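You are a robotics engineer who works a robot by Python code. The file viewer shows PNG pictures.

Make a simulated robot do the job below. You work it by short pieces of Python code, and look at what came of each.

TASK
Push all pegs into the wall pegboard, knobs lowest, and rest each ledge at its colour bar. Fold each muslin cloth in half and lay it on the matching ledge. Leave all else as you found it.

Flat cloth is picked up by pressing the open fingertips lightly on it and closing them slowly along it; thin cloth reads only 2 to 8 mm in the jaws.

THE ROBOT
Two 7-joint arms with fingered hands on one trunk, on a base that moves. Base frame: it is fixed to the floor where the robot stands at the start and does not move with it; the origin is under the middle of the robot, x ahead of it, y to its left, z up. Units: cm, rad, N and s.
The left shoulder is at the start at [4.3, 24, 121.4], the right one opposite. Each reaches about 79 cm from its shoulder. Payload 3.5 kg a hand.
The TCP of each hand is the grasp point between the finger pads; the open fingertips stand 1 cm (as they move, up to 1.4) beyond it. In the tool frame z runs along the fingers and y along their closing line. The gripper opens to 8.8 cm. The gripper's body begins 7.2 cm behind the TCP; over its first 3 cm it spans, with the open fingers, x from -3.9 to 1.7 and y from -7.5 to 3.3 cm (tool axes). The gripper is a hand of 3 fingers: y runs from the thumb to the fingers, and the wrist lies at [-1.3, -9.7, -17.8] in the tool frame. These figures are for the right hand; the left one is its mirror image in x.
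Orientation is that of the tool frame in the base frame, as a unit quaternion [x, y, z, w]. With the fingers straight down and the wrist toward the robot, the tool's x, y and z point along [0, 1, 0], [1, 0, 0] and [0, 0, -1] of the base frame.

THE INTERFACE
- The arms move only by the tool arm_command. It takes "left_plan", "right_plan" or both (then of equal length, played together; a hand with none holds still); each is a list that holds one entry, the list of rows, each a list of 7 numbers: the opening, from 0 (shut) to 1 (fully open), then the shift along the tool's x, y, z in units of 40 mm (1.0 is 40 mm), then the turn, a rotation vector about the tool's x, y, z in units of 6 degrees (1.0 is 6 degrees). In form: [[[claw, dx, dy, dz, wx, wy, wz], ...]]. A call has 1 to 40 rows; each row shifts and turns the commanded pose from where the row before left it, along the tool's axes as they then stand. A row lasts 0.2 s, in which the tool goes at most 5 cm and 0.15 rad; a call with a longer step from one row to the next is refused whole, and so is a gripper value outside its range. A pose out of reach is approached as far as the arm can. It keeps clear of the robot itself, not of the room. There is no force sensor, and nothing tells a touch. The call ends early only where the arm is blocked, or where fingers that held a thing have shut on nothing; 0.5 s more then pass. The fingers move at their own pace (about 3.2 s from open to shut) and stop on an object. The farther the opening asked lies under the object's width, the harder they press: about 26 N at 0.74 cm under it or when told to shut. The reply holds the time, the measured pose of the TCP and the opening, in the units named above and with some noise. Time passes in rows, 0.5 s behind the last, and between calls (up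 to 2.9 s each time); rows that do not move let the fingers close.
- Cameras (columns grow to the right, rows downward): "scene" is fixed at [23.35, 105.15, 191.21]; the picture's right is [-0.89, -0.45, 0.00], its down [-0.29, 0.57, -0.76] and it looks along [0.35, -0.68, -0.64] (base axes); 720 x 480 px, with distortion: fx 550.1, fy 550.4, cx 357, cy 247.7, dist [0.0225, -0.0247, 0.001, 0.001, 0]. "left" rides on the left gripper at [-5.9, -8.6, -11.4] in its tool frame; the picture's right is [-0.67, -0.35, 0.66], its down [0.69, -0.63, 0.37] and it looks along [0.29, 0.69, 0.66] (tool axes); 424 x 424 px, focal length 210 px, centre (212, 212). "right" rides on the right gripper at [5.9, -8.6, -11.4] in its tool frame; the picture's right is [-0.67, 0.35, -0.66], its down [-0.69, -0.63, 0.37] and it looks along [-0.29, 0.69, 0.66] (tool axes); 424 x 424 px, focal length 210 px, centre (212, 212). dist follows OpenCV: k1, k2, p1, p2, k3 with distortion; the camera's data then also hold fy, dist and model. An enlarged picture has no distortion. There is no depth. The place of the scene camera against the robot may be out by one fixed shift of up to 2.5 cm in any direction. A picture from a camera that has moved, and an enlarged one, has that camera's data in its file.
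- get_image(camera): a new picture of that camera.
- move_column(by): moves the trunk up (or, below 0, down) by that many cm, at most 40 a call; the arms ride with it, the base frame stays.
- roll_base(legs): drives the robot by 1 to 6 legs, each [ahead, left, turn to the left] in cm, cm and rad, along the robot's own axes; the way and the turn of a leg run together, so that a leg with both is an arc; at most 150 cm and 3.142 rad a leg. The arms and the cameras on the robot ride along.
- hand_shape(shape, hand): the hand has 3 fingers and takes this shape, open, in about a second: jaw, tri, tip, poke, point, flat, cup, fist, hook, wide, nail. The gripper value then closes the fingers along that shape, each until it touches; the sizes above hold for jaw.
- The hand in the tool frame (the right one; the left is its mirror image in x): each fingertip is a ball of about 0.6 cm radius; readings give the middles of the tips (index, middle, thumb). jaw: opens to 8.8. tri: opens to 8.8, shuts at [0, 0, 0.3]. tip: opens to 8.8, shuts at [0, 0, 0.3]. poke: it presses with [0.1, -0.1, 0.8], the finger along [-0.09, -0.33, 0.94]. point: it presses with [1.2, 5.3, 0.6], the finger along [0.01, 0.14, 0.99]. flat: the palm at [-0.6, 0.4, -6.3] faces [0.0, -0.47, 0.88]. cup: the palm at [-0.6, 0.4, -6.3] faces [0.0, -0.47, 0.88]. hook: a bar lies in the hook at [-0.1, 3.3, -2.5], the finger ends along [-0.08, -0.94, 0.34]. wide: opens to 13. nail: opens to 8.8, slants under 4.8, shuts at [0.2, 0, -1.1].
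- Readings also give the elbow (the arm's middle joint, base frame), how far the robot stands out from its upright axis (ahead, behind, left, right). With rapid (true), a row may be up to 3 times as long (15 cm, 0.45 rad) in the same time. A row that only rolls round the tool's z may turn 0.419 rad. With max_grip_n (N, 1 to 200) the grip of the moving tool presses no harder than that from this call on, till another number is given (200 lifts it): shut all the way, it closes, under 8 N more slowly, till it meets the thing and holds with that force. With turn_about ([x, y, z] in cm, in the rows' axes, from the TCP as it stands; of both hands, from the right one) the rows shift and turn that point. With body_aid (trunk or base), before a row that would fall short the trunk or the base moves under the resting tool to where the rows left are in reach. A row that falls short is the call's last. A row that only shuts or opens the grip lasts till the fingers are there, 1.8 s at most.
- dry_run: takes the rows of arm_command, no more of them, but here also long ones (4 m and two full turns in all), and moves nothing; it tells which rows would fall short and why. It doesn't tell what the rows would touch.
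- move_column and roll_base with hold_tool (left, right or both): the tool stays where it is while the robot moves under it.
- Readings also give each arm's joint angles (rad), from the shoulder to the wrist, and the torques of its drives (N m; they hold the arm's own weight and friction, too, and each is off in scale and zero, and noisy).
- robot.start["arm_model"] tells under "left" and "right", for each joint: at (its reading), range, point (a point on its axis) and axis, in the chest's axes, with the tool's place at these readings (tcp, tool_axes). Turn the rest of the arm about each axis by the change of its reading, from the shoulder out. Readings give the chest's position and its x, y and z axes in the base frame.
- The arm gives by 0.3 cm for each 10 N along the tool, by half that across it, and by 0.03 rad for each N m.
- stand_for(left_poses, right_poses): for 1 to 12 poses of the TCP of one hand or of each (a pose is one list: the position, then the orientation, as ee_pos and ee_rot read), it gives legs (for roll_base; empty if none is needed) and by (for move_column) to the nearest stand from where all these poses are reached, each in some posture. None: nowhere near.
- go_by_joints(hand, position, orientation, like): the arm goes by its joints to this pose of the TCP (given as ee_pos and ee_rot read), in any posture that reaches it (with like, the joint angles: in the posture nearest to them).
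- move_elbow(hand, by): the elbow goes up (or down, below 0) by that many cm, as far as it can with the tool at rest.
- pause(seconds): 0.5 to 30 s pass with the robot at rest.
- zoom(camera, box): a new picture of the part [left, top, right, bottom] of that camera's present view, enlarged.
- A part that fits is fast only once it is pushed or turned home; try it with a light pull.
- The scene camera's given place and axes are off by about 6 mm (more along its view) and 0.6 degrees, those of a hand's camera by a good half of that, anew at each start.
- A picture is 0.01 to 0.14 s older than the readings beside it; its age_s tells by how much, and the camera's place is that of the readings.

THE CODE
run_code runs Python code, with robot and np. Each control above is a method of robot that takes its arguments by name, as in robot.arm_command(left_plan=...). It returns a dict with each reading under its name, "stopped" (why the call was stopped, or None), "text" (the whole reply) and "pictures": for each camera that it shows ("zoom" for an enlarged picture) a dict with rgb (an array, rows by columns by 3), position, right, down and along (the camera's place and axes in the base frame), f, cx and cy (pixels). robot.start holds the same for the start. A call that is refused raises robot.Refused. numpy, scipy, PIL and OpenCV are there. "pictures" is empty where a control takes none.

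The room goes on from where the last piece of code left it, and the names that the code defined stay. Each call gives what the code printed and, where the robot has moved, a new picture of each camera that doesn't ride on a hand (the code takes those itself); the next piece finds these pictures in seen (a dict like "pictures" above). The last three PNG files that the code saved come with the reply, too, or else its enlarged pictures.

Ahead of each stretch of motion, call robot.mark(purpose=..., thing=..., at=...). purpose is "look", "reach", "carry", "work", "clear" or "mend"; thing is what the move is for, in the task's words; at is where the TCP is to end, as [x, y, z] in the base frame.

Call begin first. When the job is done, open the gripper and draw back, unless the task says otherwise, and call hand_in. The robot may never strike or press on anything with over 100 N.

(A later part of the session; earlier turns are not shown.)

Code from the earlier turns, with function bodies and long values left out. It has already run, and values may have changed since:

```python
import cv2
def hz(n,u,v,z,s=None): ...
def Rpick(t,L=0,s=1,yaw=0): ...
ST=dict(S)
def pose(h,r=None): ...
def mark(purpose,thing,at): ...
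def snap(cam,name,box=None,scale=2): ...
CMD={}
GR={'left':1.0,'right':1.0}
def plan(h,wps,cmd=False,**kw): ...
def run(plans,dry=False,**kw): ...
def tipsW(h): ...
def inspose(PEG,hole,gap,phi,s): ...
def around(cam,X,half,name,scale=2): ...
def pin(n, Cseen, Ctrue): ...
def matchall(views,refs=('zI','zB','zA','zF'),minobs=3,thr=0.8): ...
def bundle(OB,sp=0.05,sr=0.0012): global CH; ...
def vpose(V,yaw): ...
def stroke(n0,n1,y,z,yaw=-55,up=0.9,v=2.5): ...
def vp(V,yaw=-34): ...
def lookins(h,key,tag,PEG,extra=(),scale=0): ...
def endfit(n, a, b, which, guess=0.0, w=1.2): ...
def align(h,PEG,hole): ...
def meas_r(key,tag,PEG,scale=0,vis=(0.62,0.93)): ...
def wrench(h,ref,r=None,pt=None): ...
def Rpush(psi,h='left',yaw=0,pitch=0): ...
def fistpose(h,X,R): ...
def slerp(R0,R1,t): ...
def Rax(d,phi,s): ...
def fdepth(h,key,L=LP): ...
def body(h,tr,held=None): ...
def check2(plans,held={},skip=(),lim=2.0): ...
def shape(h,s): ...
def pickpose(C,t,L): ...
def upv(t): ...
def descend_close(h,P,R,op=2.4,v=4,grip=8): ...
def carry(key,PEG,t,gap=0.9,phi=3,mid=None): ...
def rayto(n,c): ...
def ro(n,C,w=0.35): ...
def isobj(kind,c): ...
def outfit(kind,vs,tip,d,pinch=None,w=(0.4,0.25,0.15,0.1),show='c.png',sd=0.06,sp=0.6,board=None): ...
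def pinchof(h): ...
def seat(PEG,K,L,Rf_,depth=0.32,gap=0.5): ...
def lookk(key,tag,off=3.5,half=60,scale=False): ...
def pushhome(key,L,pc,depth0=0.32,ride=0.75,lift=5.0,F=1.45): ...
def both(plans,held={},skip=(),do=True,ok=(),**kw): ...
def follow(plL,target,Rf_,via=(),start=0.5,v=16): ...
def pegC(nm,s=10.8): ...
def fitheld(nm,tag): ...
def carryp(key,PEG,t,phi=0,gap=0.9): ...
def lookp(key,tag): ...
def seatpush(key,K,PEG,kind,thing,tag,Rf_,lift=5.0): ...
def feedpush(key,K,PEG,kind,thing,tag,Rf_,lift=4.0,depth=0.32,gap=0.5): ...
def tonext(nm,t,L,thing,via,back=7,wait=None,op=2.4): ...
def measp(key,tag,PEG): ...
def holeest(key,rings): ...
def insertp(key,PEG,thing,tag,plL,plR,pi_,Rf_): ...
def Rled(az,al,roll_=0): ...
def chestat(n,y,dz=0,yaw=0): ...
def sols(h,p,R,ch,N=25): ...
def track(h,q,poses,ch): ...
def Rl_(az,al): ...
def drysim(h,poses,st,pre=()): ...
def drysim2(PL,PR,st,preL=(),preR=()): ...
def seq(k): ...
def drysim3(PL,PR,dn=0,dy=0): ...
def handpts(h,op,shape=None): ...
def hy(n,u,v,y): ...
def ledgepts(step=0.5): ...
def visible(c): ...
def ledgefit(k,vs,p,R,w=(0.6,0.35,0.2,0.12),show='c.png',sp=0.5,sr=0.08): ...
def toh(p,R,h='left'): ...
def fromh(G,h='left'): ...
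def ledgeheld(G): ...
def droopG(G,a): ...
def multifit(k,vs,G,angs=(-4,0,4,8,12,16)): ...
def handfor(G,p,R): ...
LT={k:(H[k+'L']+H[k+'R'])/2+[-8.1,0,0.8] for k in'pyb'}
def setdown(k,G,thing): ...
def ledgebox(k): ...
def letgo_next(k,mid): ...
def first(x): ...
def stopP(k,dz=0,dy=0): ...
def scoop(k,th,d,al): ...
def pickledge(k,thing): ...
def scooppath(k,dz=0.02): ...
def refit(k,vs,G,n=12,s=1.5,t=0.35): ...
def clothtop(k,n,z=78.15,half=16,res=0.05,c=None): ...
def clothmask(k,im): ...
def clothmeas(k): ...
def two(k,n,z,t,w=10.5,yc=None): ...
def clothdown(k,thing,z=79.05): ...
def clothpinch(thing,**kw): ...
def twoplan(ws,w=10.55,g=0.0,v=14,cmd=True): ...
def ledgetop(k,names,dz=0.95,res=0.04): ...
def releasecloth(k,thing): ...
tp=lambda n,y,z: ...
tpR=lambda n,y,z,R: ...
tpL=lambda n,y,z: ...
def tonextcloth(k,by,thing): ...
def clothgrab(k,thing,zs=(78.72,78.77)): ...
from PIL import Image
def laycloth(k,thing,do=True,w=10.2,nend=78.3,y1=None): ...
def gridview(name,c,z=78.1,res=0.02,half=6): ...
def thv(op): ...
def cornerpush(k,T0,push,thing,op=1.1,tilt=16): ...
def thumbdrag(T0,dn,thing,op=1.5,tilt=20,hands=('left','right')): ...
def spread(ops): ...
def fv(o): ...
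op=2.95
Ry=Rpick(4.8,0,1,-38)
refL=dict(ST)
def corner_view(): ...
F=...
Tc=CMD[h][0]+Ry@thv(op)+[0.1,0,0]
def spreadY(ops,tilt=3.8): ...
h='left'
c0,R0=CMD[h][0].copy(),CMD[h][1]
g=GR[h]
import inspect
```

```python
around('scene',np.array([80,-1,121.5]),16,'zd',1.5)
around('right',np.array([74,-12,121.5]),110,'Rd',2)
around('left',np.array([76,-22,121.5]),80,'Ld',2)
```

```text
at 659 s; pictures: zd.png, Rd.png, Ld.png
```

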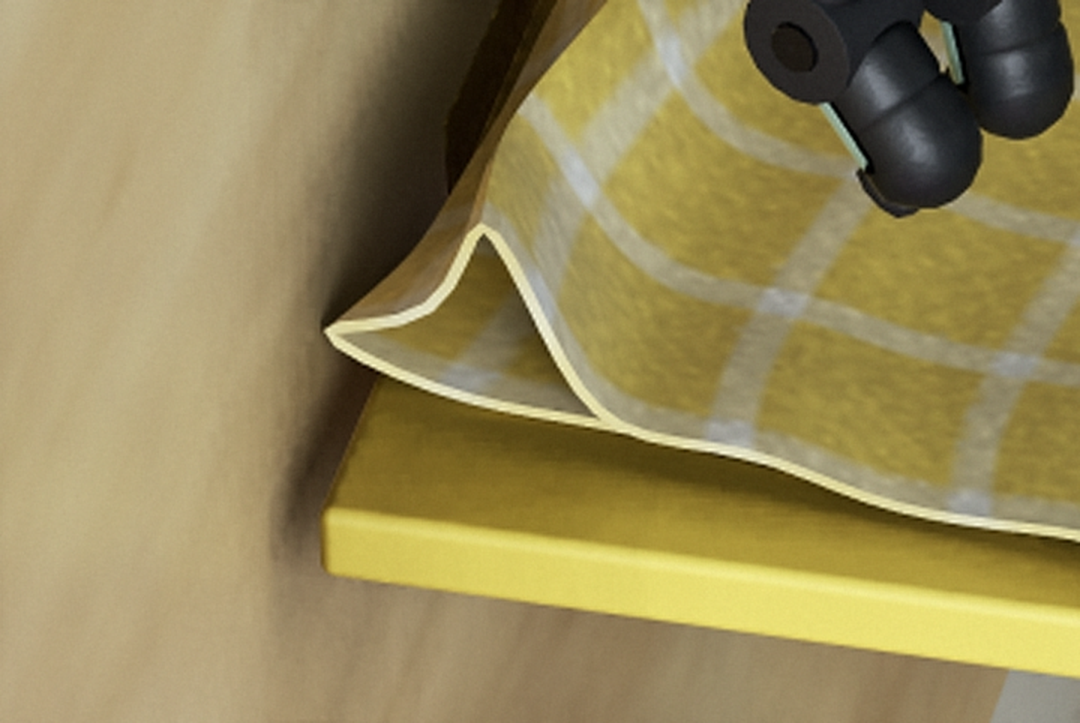

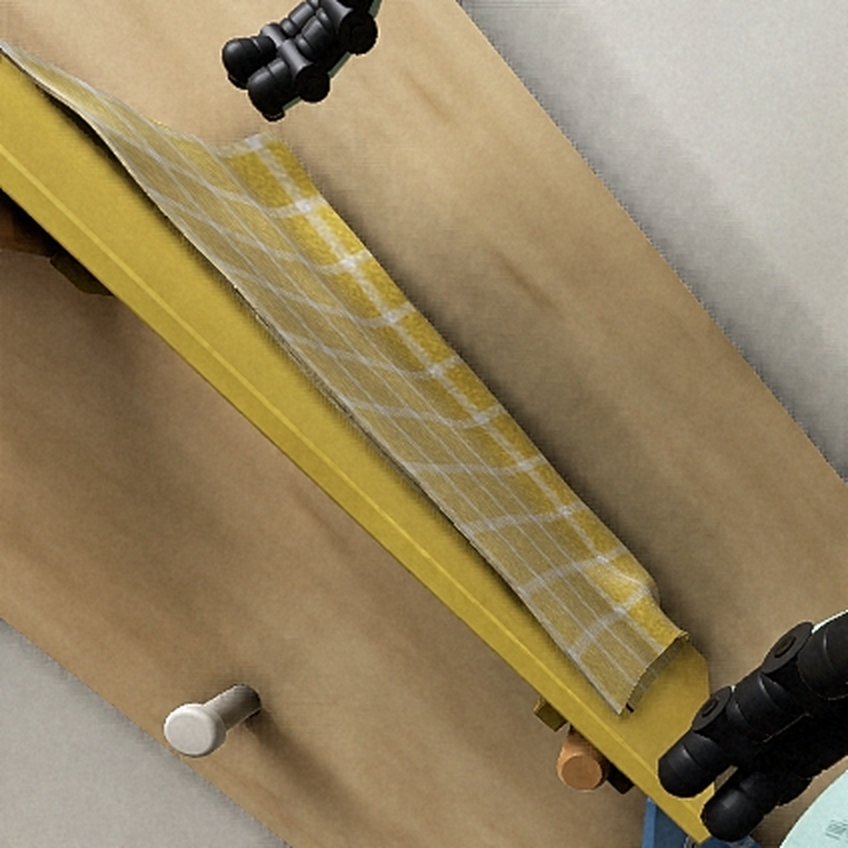

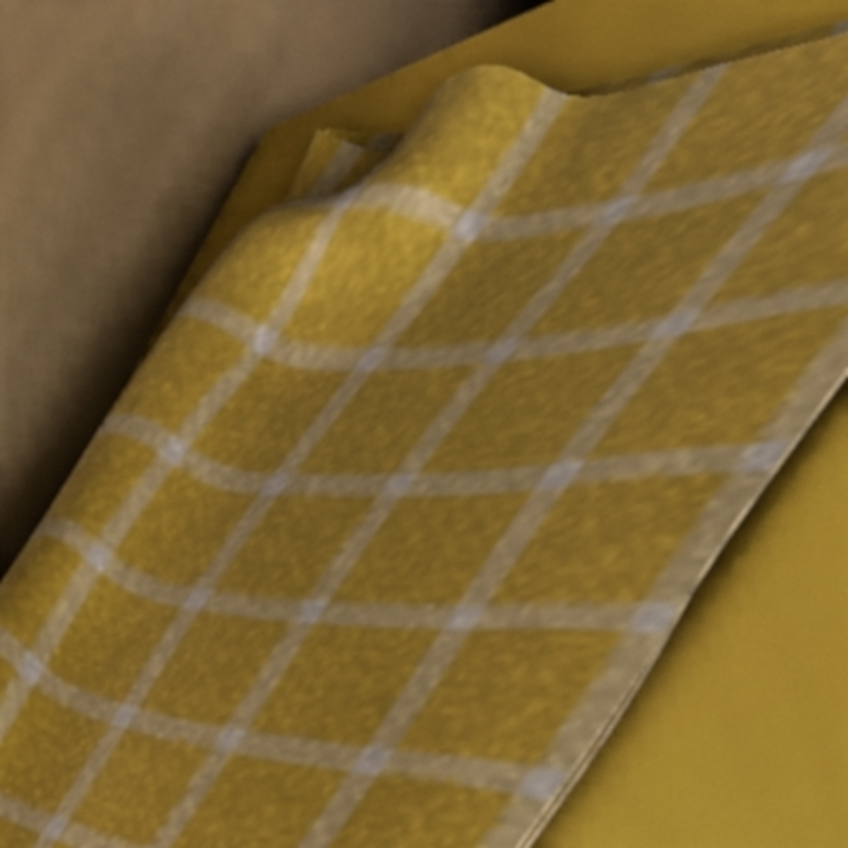

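```python
print('back-left corner',hz('zd',322,512,121.7),'back-right',hz('zc',386,116,121.7))
CMD['left']=pose('left'); CMD['right']=pose('right'); GR['left']=5.0/8.8
src=inspect.getsource(thumbdrag).replace('def thumbdrag(T0,dn,thing,','def thumbdrag2(T0,dn,thing,dy=0,').replace('np.array([dn[h],0,0.045*dn[h]])','np.array([dn[h],dy,0.045*dn[h]])').replace('[dn[hands[0]],0,0]','[dn[hands[0]],dy,0]').replace('(P[h]+[-1.0,0,2.8],Rt,op,12)','(P[h]+[0,0,2.0],Rt,op,12)')
exec(src)
ref=thumbdrag2({'left':(74,-3,122.1)},{'left':-1.7},'yellow cloth',dy=-0.6,hands=('left',))
around('scene',LT['y']+[0,0,1],45,'zc',1.5); snap('left','Lc'); snap('right','Rc',None,0); ledgetop('y',['Lc','Rc','zc'],dz=0.55)
```

```text
back-left corner [ 81.562   1.88  121.7  ] back-right [ 81.801 -26.983 121.7  ]
left rows 8 ikerr 0.00 step 0.16 q [ 1.59  0.58 -0.83  1.34  1.18 -1.73  1.46] elb [ 45.  20. 125.] near: {('thumb', 'Ly'): (0.6, 7)}
arms: {}
dry: ok
left t 661.2 p [ 75.32  -2.82 123.41] err [ 0.03 -0.04 -0.04] [-0.1 -0.2 -0.2] open 1.55 q [ 1.58  0.58 -0.81  1.36  1.18 -1.74  1.47] tq [15.37, 4.31, 5.48, 0.83, -0.37, 0.12, -0.03] tips [[-0.45, 1.51, 0.29], [0.91, 1.33, 0.27], [0.0, -1.41, 0.31]]
left t 661.9 p [ 75.31  -2.8  122.79] err [ 0.01 -0.02 -0.03] [-0.1 -0.2 -0.2] open 1.52 q [ 1.57  0.58 -0.82  1.37  1.17 -1.74  1.48] tq [14.79, 4.11, 5.1, 0.81, -0.25, 0.1, -0.04] tips [[-0.45, 1.51, 0.29], [0.91, 1.33, 0.27], [-0.03, -1.34, 0.17]]
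F {'left': np.float64(-1.0)} [array([ 74.107,  -2.827, 122.169])]
left t 662.4 p [ 75.27  -2.79 122.74] err [-0.03 -0.01  0.04] [-0.1 -0.2 -0.2] open 1.59 q [ 1.57  0.58 -0.82  1.37  1.17 -1.74  1.48] tq [13.76, 3.86, 4.57, 0.63, -0.24, 0.11, -0.05] tips [[-0.45, 1.51, 0.29], [0.91, 1.33, 0.27], [-0.03, -1.34, 0.17]]
F {'left': np.float64(-2.4)} [array([ 74.068,  -2.815, 122.119])]
left t 663.9 p [ 73.66  -3.36 122.63] err [0.06 0.02 0.01] [-0.1 -0.1 -0.1] open 1.66 q [ 1.56  0.59 -0.82  1.44  1.2  -1.8   1.55] tq [13.63, 2.63, 4.48, 0.28, 0.03, 0.0, -0.06] tips [[-0.45, 1.51, 0.29], [0.91, 1.33, 0.27], [0.0, -1.32, 0.23]]
F {'left': array([-0.2,  0.1, -3.3])} [array([ 72.5  ,  -3.363, 121.959])]
at 664 s; pictures: scene, zc.png, Lc.png, c.png
```

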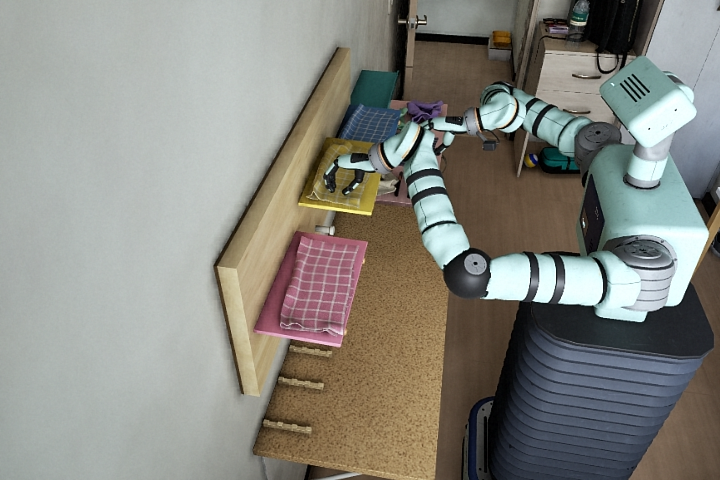

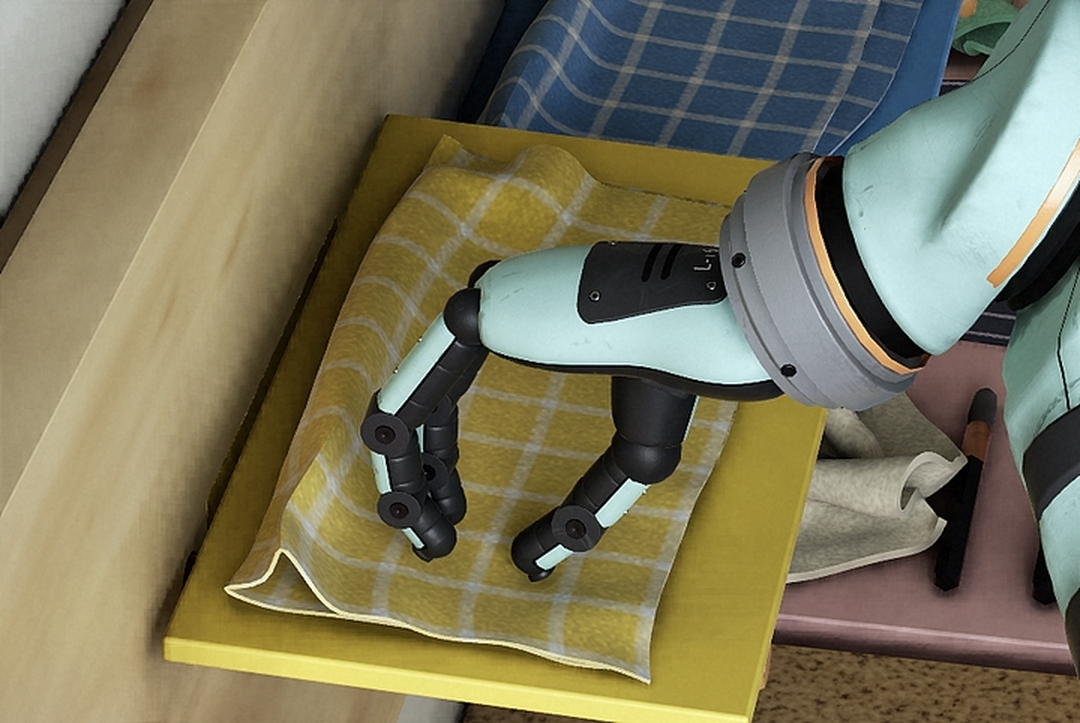

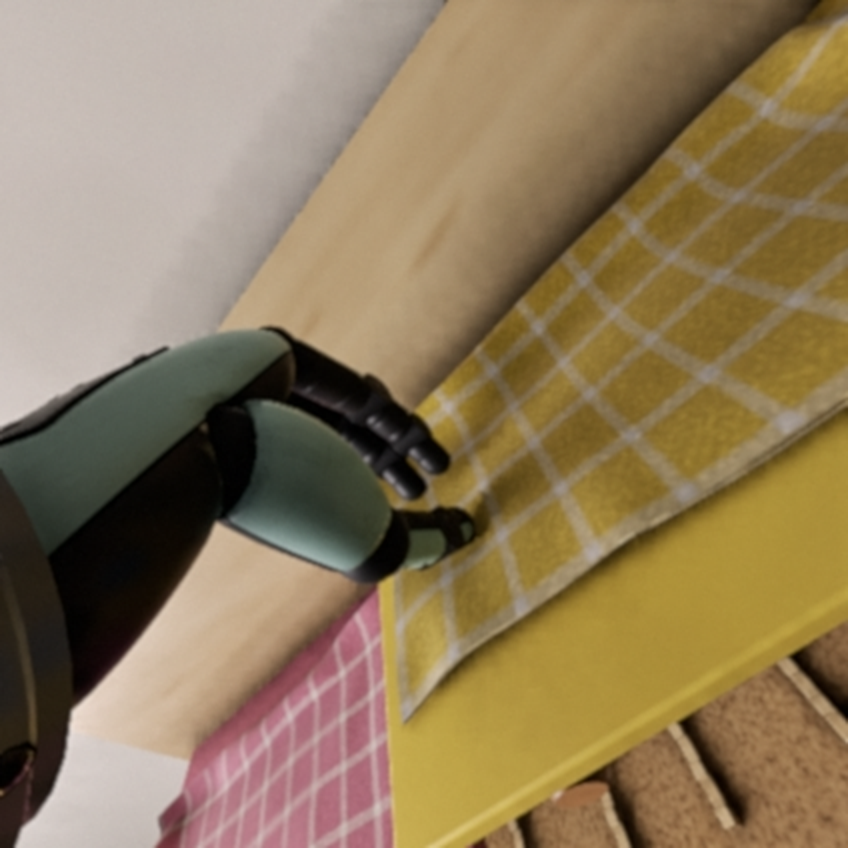

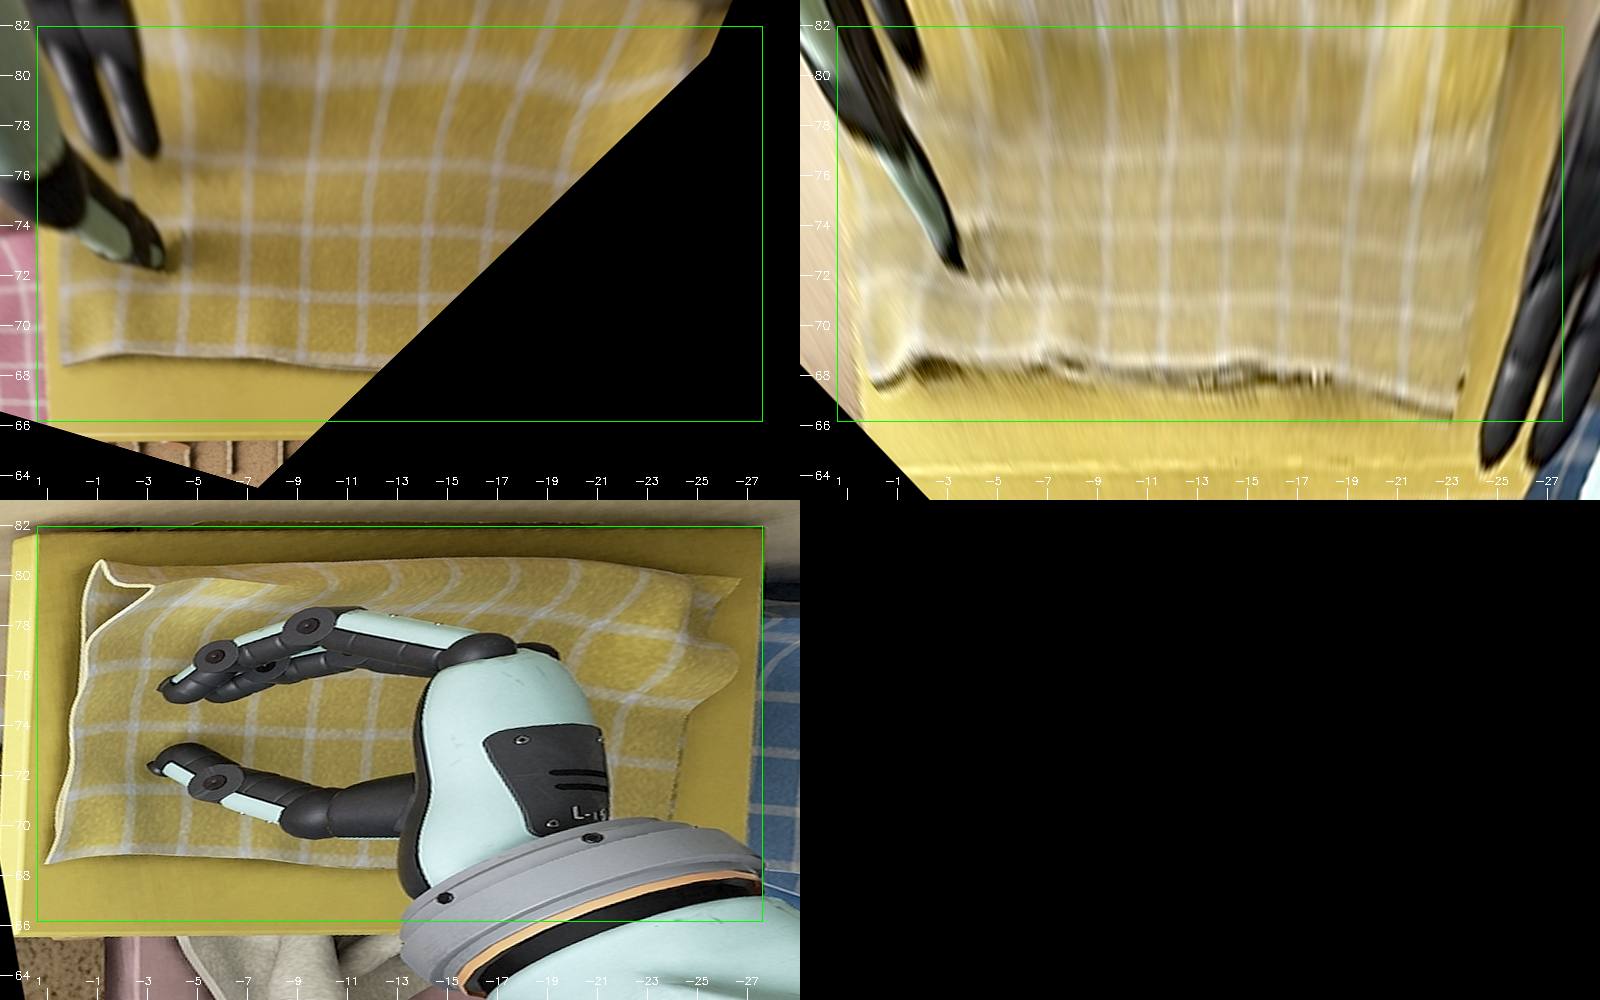

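```python
h='left'; Rt=Rpick(40); op=1.5
idx=np.array([-0.45,1.51,0.29])
def tcp_for(tip): return np.array(tip,float)-Rt@idx
p0=CMD[h][0].copy()
Pa=tcp_for([64.3,0.0,120.6]); Pb=tcp_for([65.6,0.0,120.6])
print(Pa,Pb)
mark('mend','yellow ledge',Pb)
pl={h:plan(h,[(p0+[-0.3,0,2.6],Rpick(21),op,8),(np.array([65.0,-0.6,124.6]),Rpick(35),op,14),(Pa+[-0.5,0,1.8],Rt,op,10),(Pa,Rt,op,6)],cmd=True)}
r=both(pl)
print(tipsW(h))
around('scene',np.array([68,-1,121]),22,'zd',1.5); around('left',np.array([65.5,-2,120.6]),90,'Ld',2)
```

```text
[ 62.957   0.45  119.852] [ 64.257   0.45  119.852]
left rows 10 ikerr 0.00 step 0.22 q [ 1.31  0.83 -0.89  2.19  0.93 -2.03  1.98] elb [ 42.  29. 119.] near: {('thumb', 'Ly'): (0.52, 0)}
arms: {}
dry: ok
left t 666.3 p [ 62.94   0.47 119.79] err [-0.02  0.02 -0.06] [ 0.   0.1 -0.1] open 1.48 q [ 1.3   0.82 -0.87  2.2   0.94 -2.05  1.98] tq [11.51, 2.95, 5.46, -0.06, -0.59, -0.2, 0.01] tips [[-0.45, 1.51, 0.29], [0.91, 1.33, 0.27], [0.07, -1.55, 0.23]]
[[ 64.286   0.015 120.535]
 [ 64.136   1.375 120.436]
 [ 61.9     0.539 118.62 ]]
at 666 s; pictures: scene, zd.png, Ld.png
```

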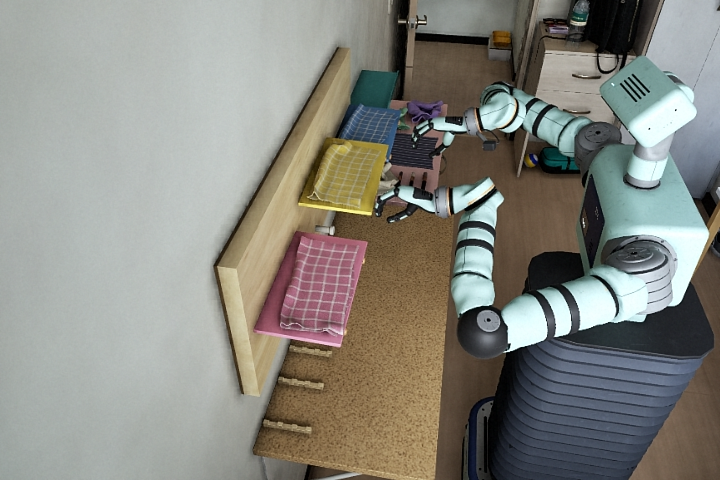

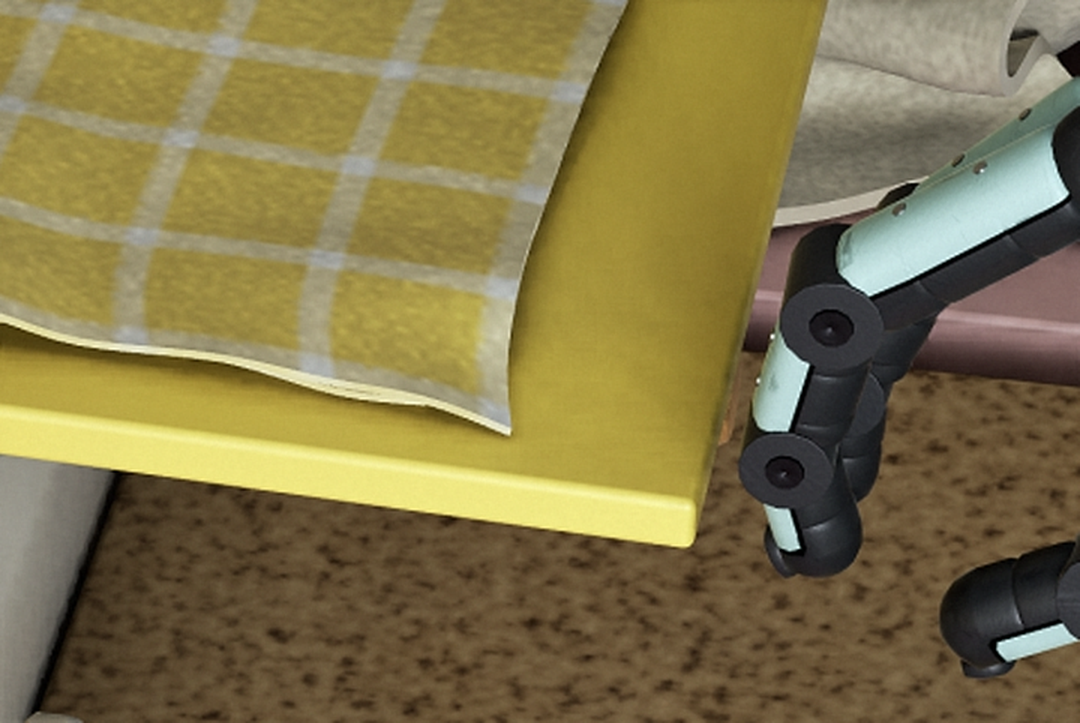

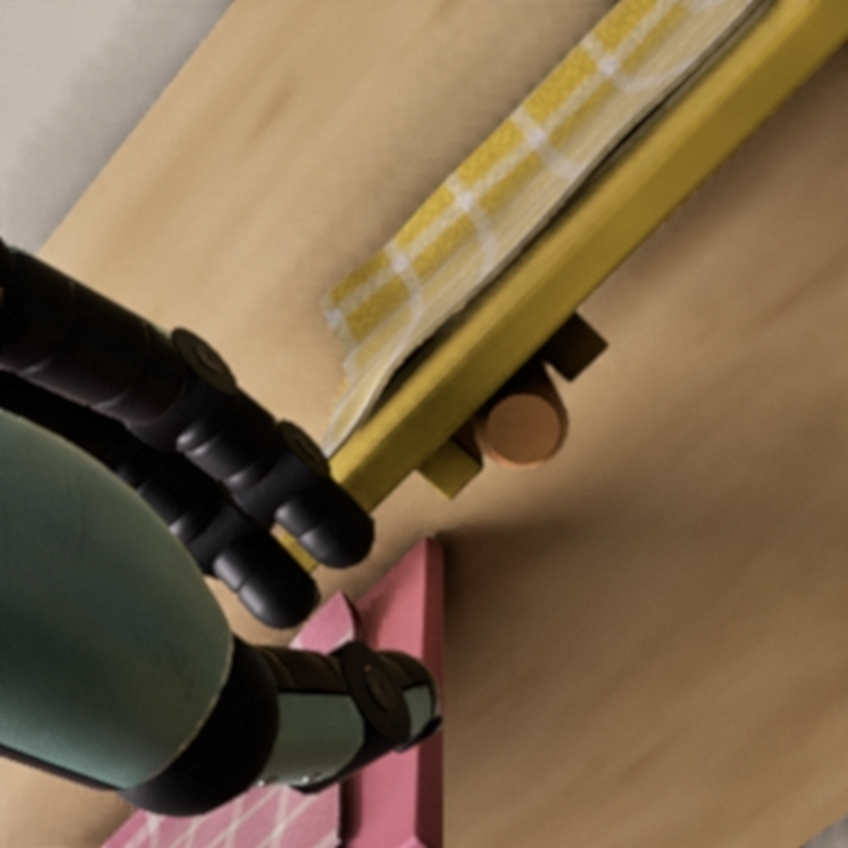

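```python
ref=dict(ST); g=op/8.8; c0=CMD[h][0].copy()
run({h:(*CMD[h],[(c0+[d,0,0.05],Rt,g) for d in (0.5,0.85,1.1,1.3)])})
print(wrench(h,ref), tipsW(h))
around('scene',np.array([80,-1,121.5]),16,'zd',1.5); around('scene',LT['y']+[0,0,1],45,'zc',1.5)
```

```text
left t 667.3 p [ 64.23   0.52 119.87] err [-0.02  0.07 -0.03] [ 0.1  0.2 -0. ] open 1.48 q [ 1.31  0.82 -0.88  2.15  0.91 -1.98  1.94] tq [11.89, 3.55, 5.31, 0.03, -0.58, -0.14, 0.0] tips [[-0.45, 1.51, 0.29], [0.91, 1.33, 0.27], [0.07, -1.55, 0.23]]
(array([-0. , -0.1,  0. ]), array([ 0.36,  0.66, -0.14,  0.06,  0.  ,  0.04, -0.01])) [[ 65.579   0.07  120.613]
 [ 65.429   1.431 120.516]
 [ 63.191   0.596 118.701]]
at 667 s; pictures: scene, zd.png, zc.png
```

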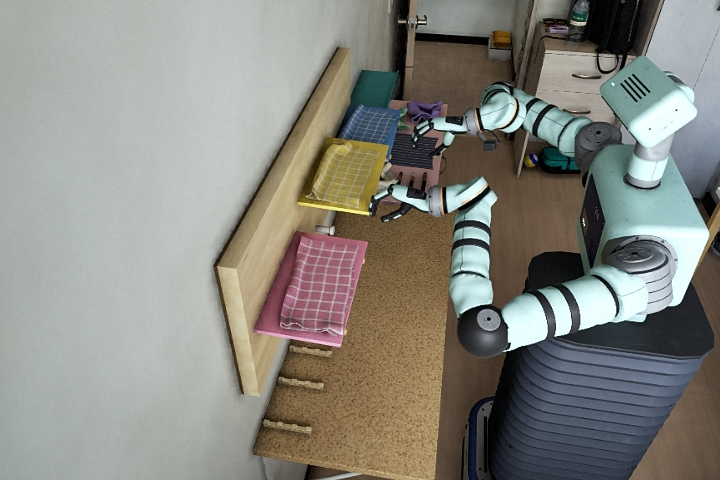

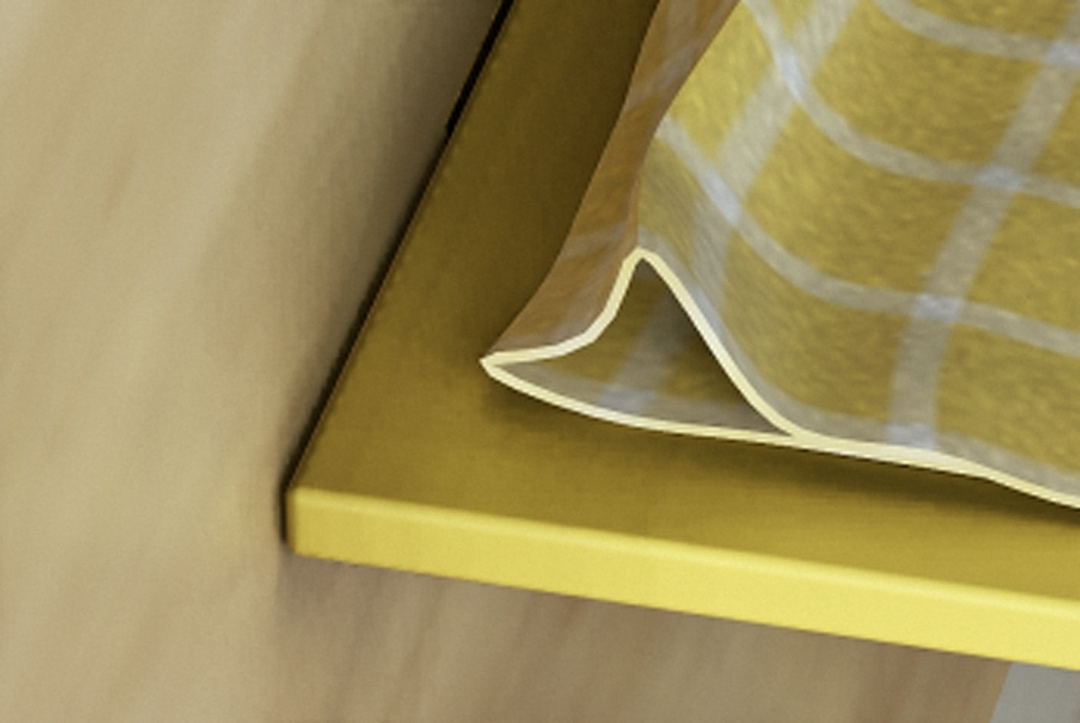

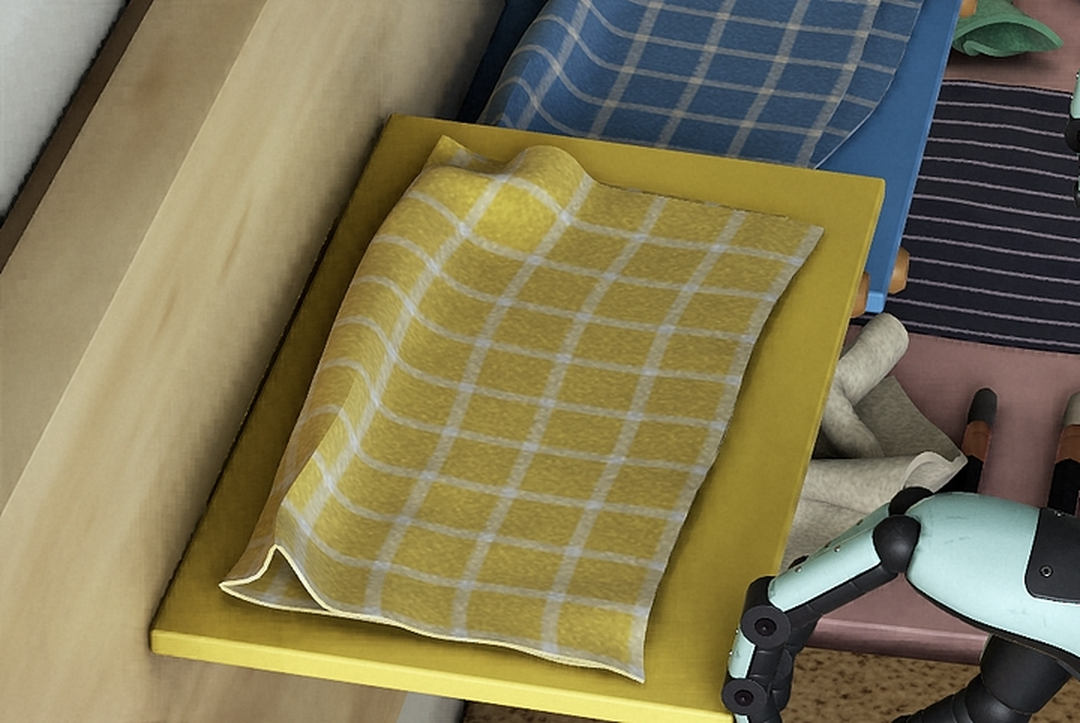

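```python
c0=CMD[h][0].copy(); Pe=np.array([55.5,2.5,122.0])
mark('clear','yellow ledge',Pe)
r=both({h:plan(h,[(c0+[-3,0.2,0.4],Rt,op,8),(Pe,Rpick(34),8.8,6)],cmd=True)},max_grip_n=200)
print(ST.get('time'), pose('left')[0], pose('right')[0])
snap('scene','fin',[230,90,450,370],1.6); snap('left','Lc'); snap('right','Rc')
```

```text
left rows 9 ikerr 0.00 step 0.10 q [ 1.34  0.89 -0.74  2.41  1.45 -2.43  2.26] elb [ 41.  30. 121.] near: {('idx', 'Ly'): (0.69, 0), ('mid', 'Ly'): (0.69, 0)}
arms: {}
dry: ok
left t 669.4 p [ 55.49   2.52 121.98] err [-0.01  0.02 -0.02] [ 0.3  0.  -0. ] open 8.18 q [ 1.34  0.88 -0.74  2.42  1.47 -2.47  2.28] tq [10.99, 3.27, 4.51, -1.04, -0.47, -0.34, 0.02] tips [[-0.53, 4.88, 0.19], [0.94, 4.97, 0.45], [0.0, -5.01, 0.07]]
None [ 55.486   2.52  121.98 ] [ 56.881 -23.016 122.97 ]
at 670 s; pictures: scene, fin.png, Lc.png, Rc.png
```

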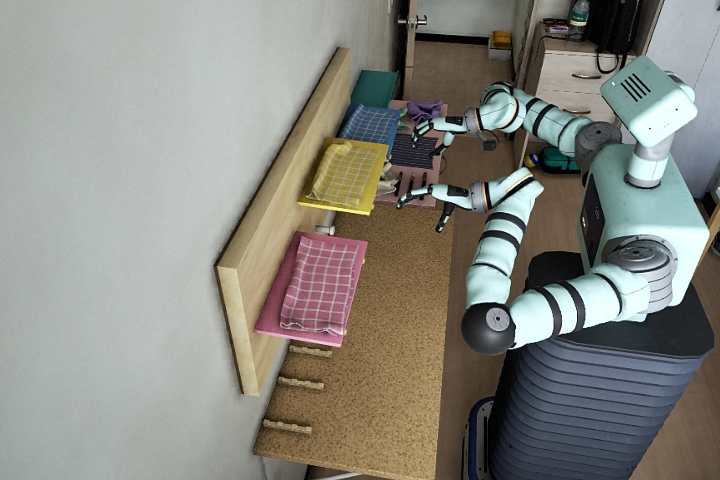

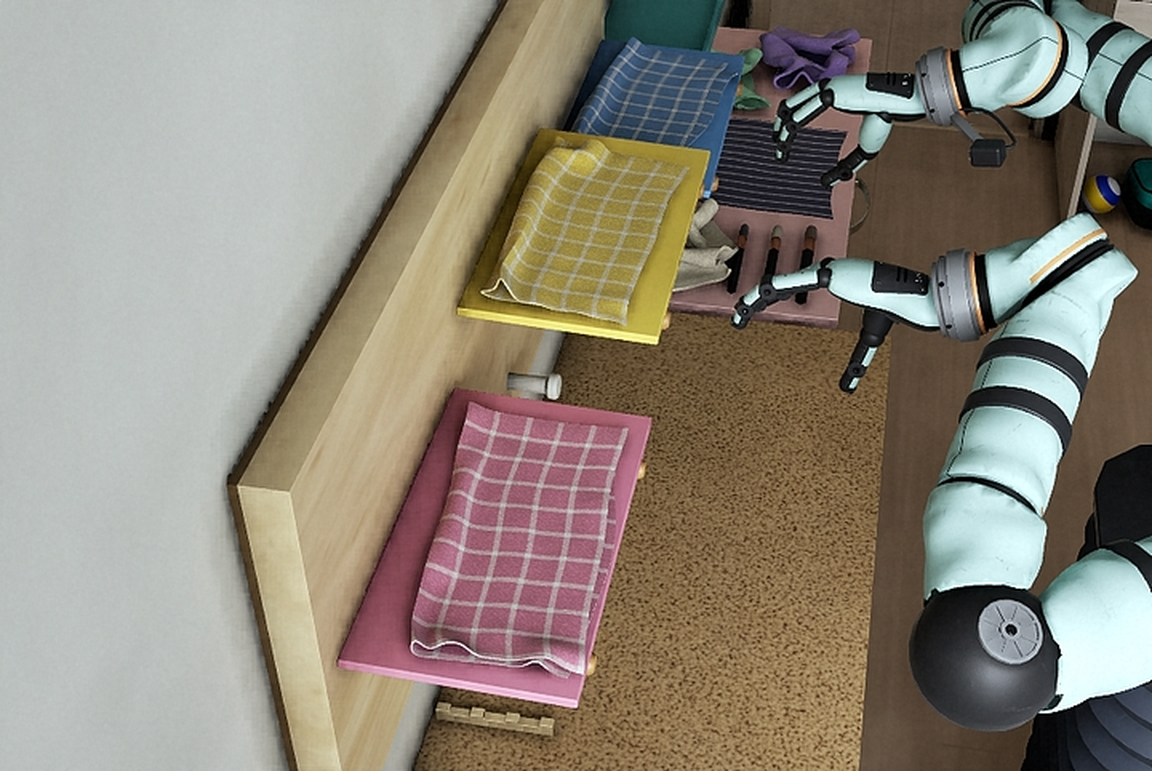

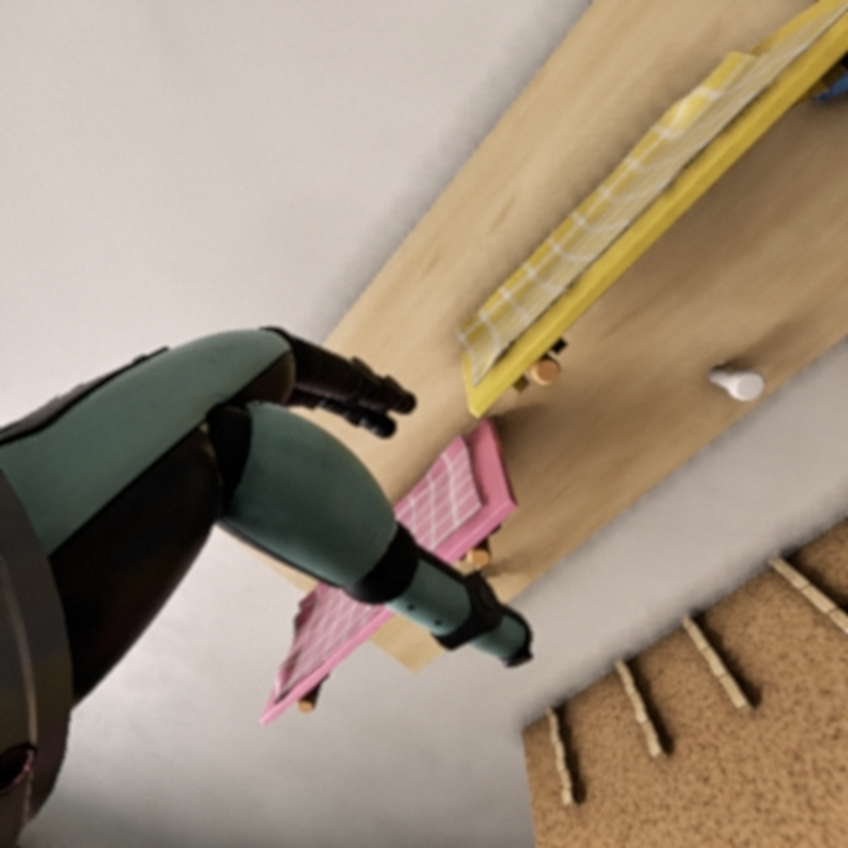

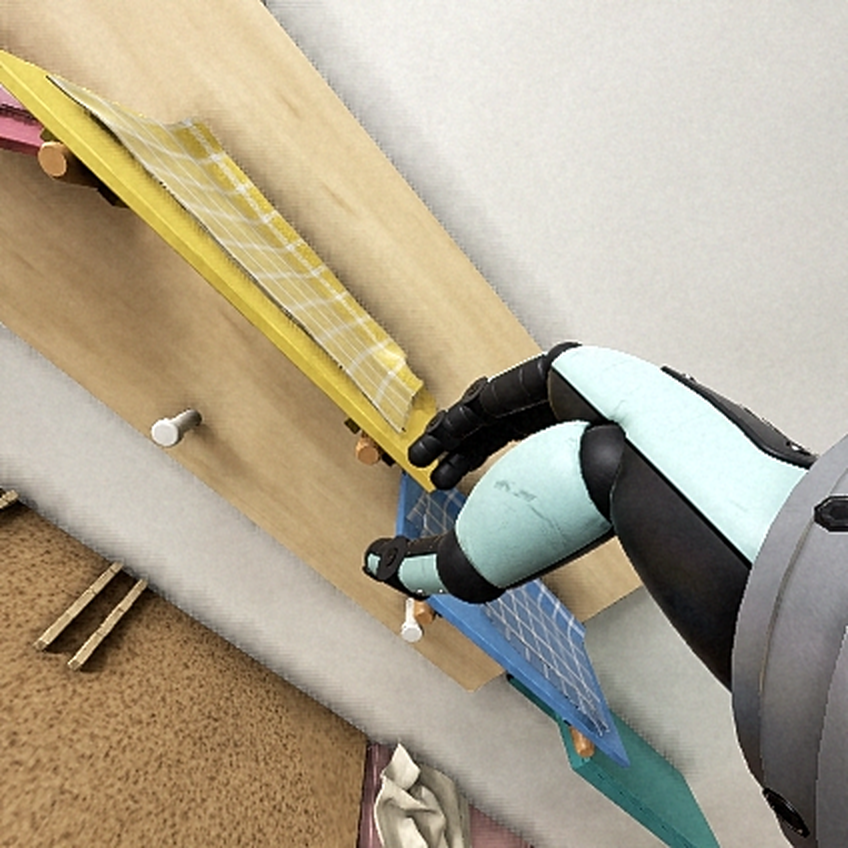

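```python
a=np.array(robot.start['pictures']['scene']['rgb']); b=np.array(robot.get_image(camera='scene')['pictures']['scene']['rgb'])
Image.fromarray(np.hstack([a,b])).save('cmp.png')
ca=cv2.resize(a[55:235,330:480],None,fx=4,fy=4,interpolation=cv2.INTER_CUBIC); cb=cv2.resize(b[55:235,330:480],None,fx=4,fy=4,interpolation=cv2.INTER_CUBIC)
Image.fromarray(np.hstack([ca,cb])).save('cmp2.png')
around('scene',LT['b']+[0,0,1],32,'zb',1.5)
```

```text
at 673 s; pictures: cmp.png, cmp2.png, zb.png
```

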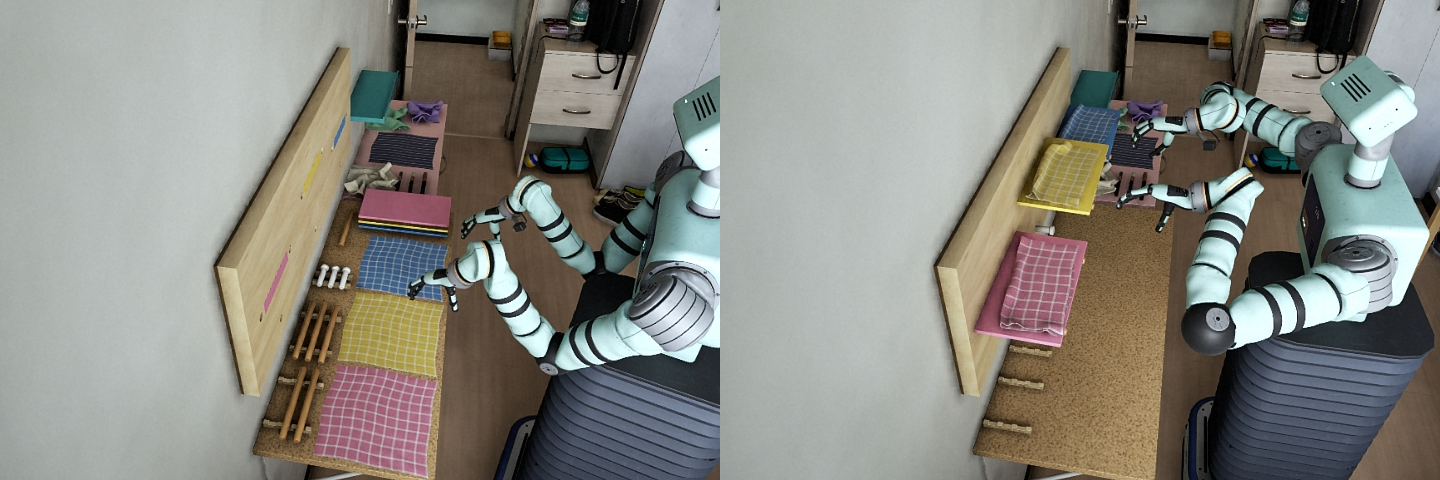

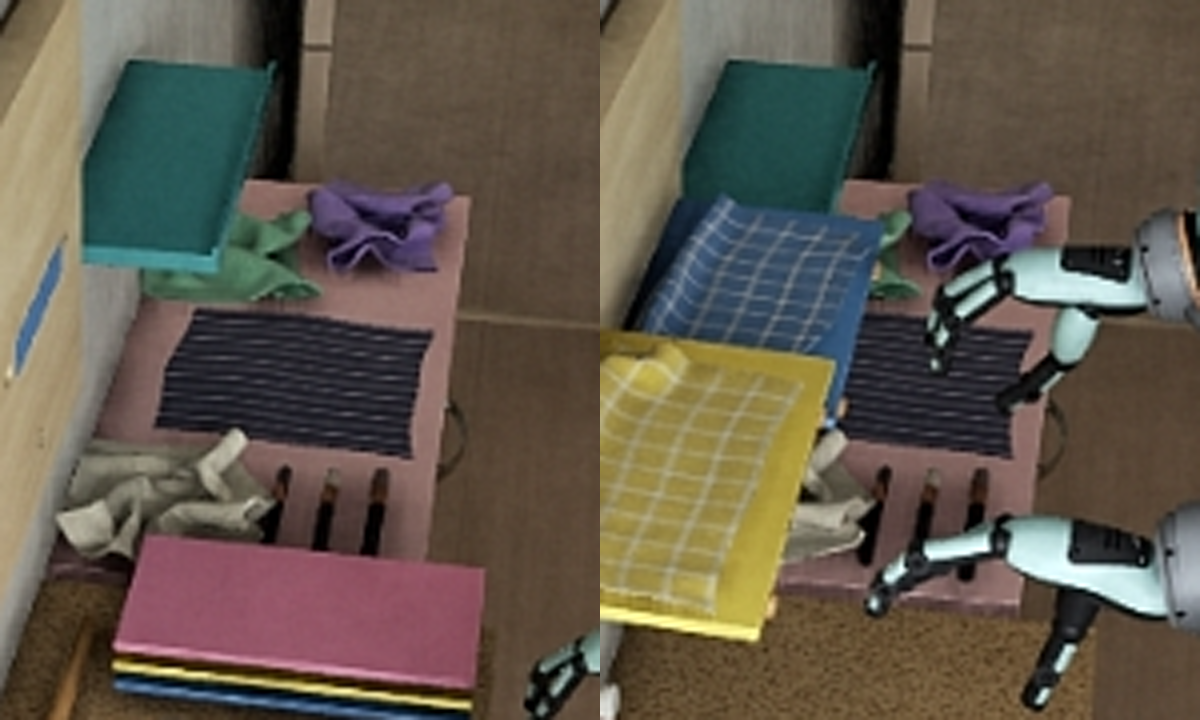

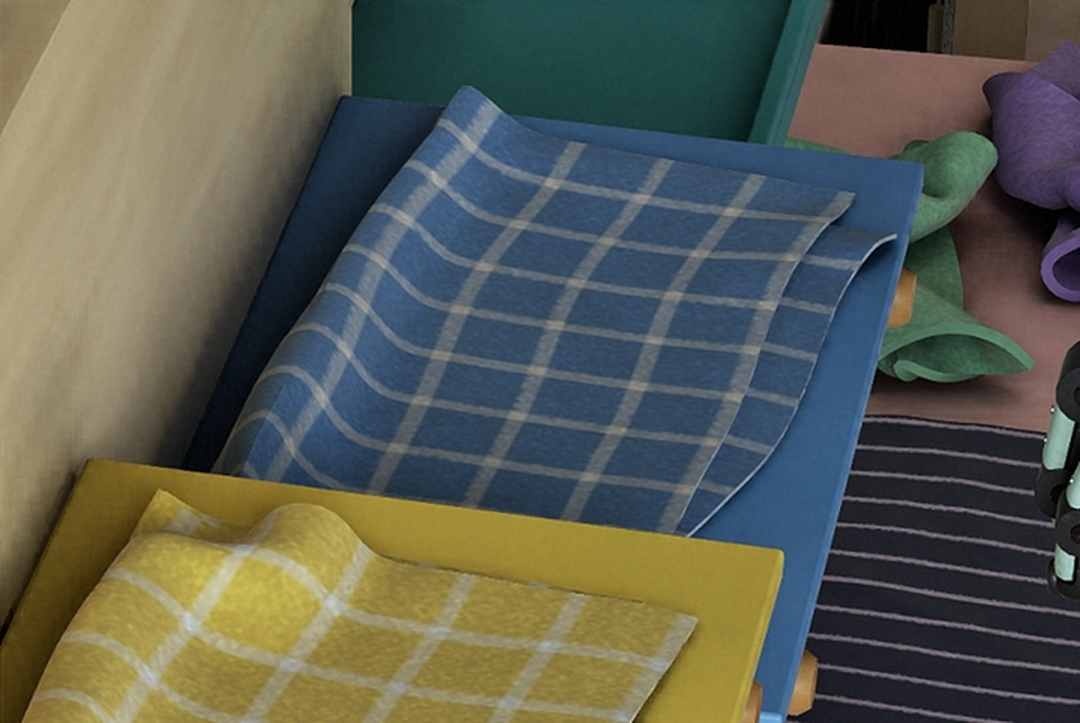

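Request:
hand_in()

```text
Handed in.
```

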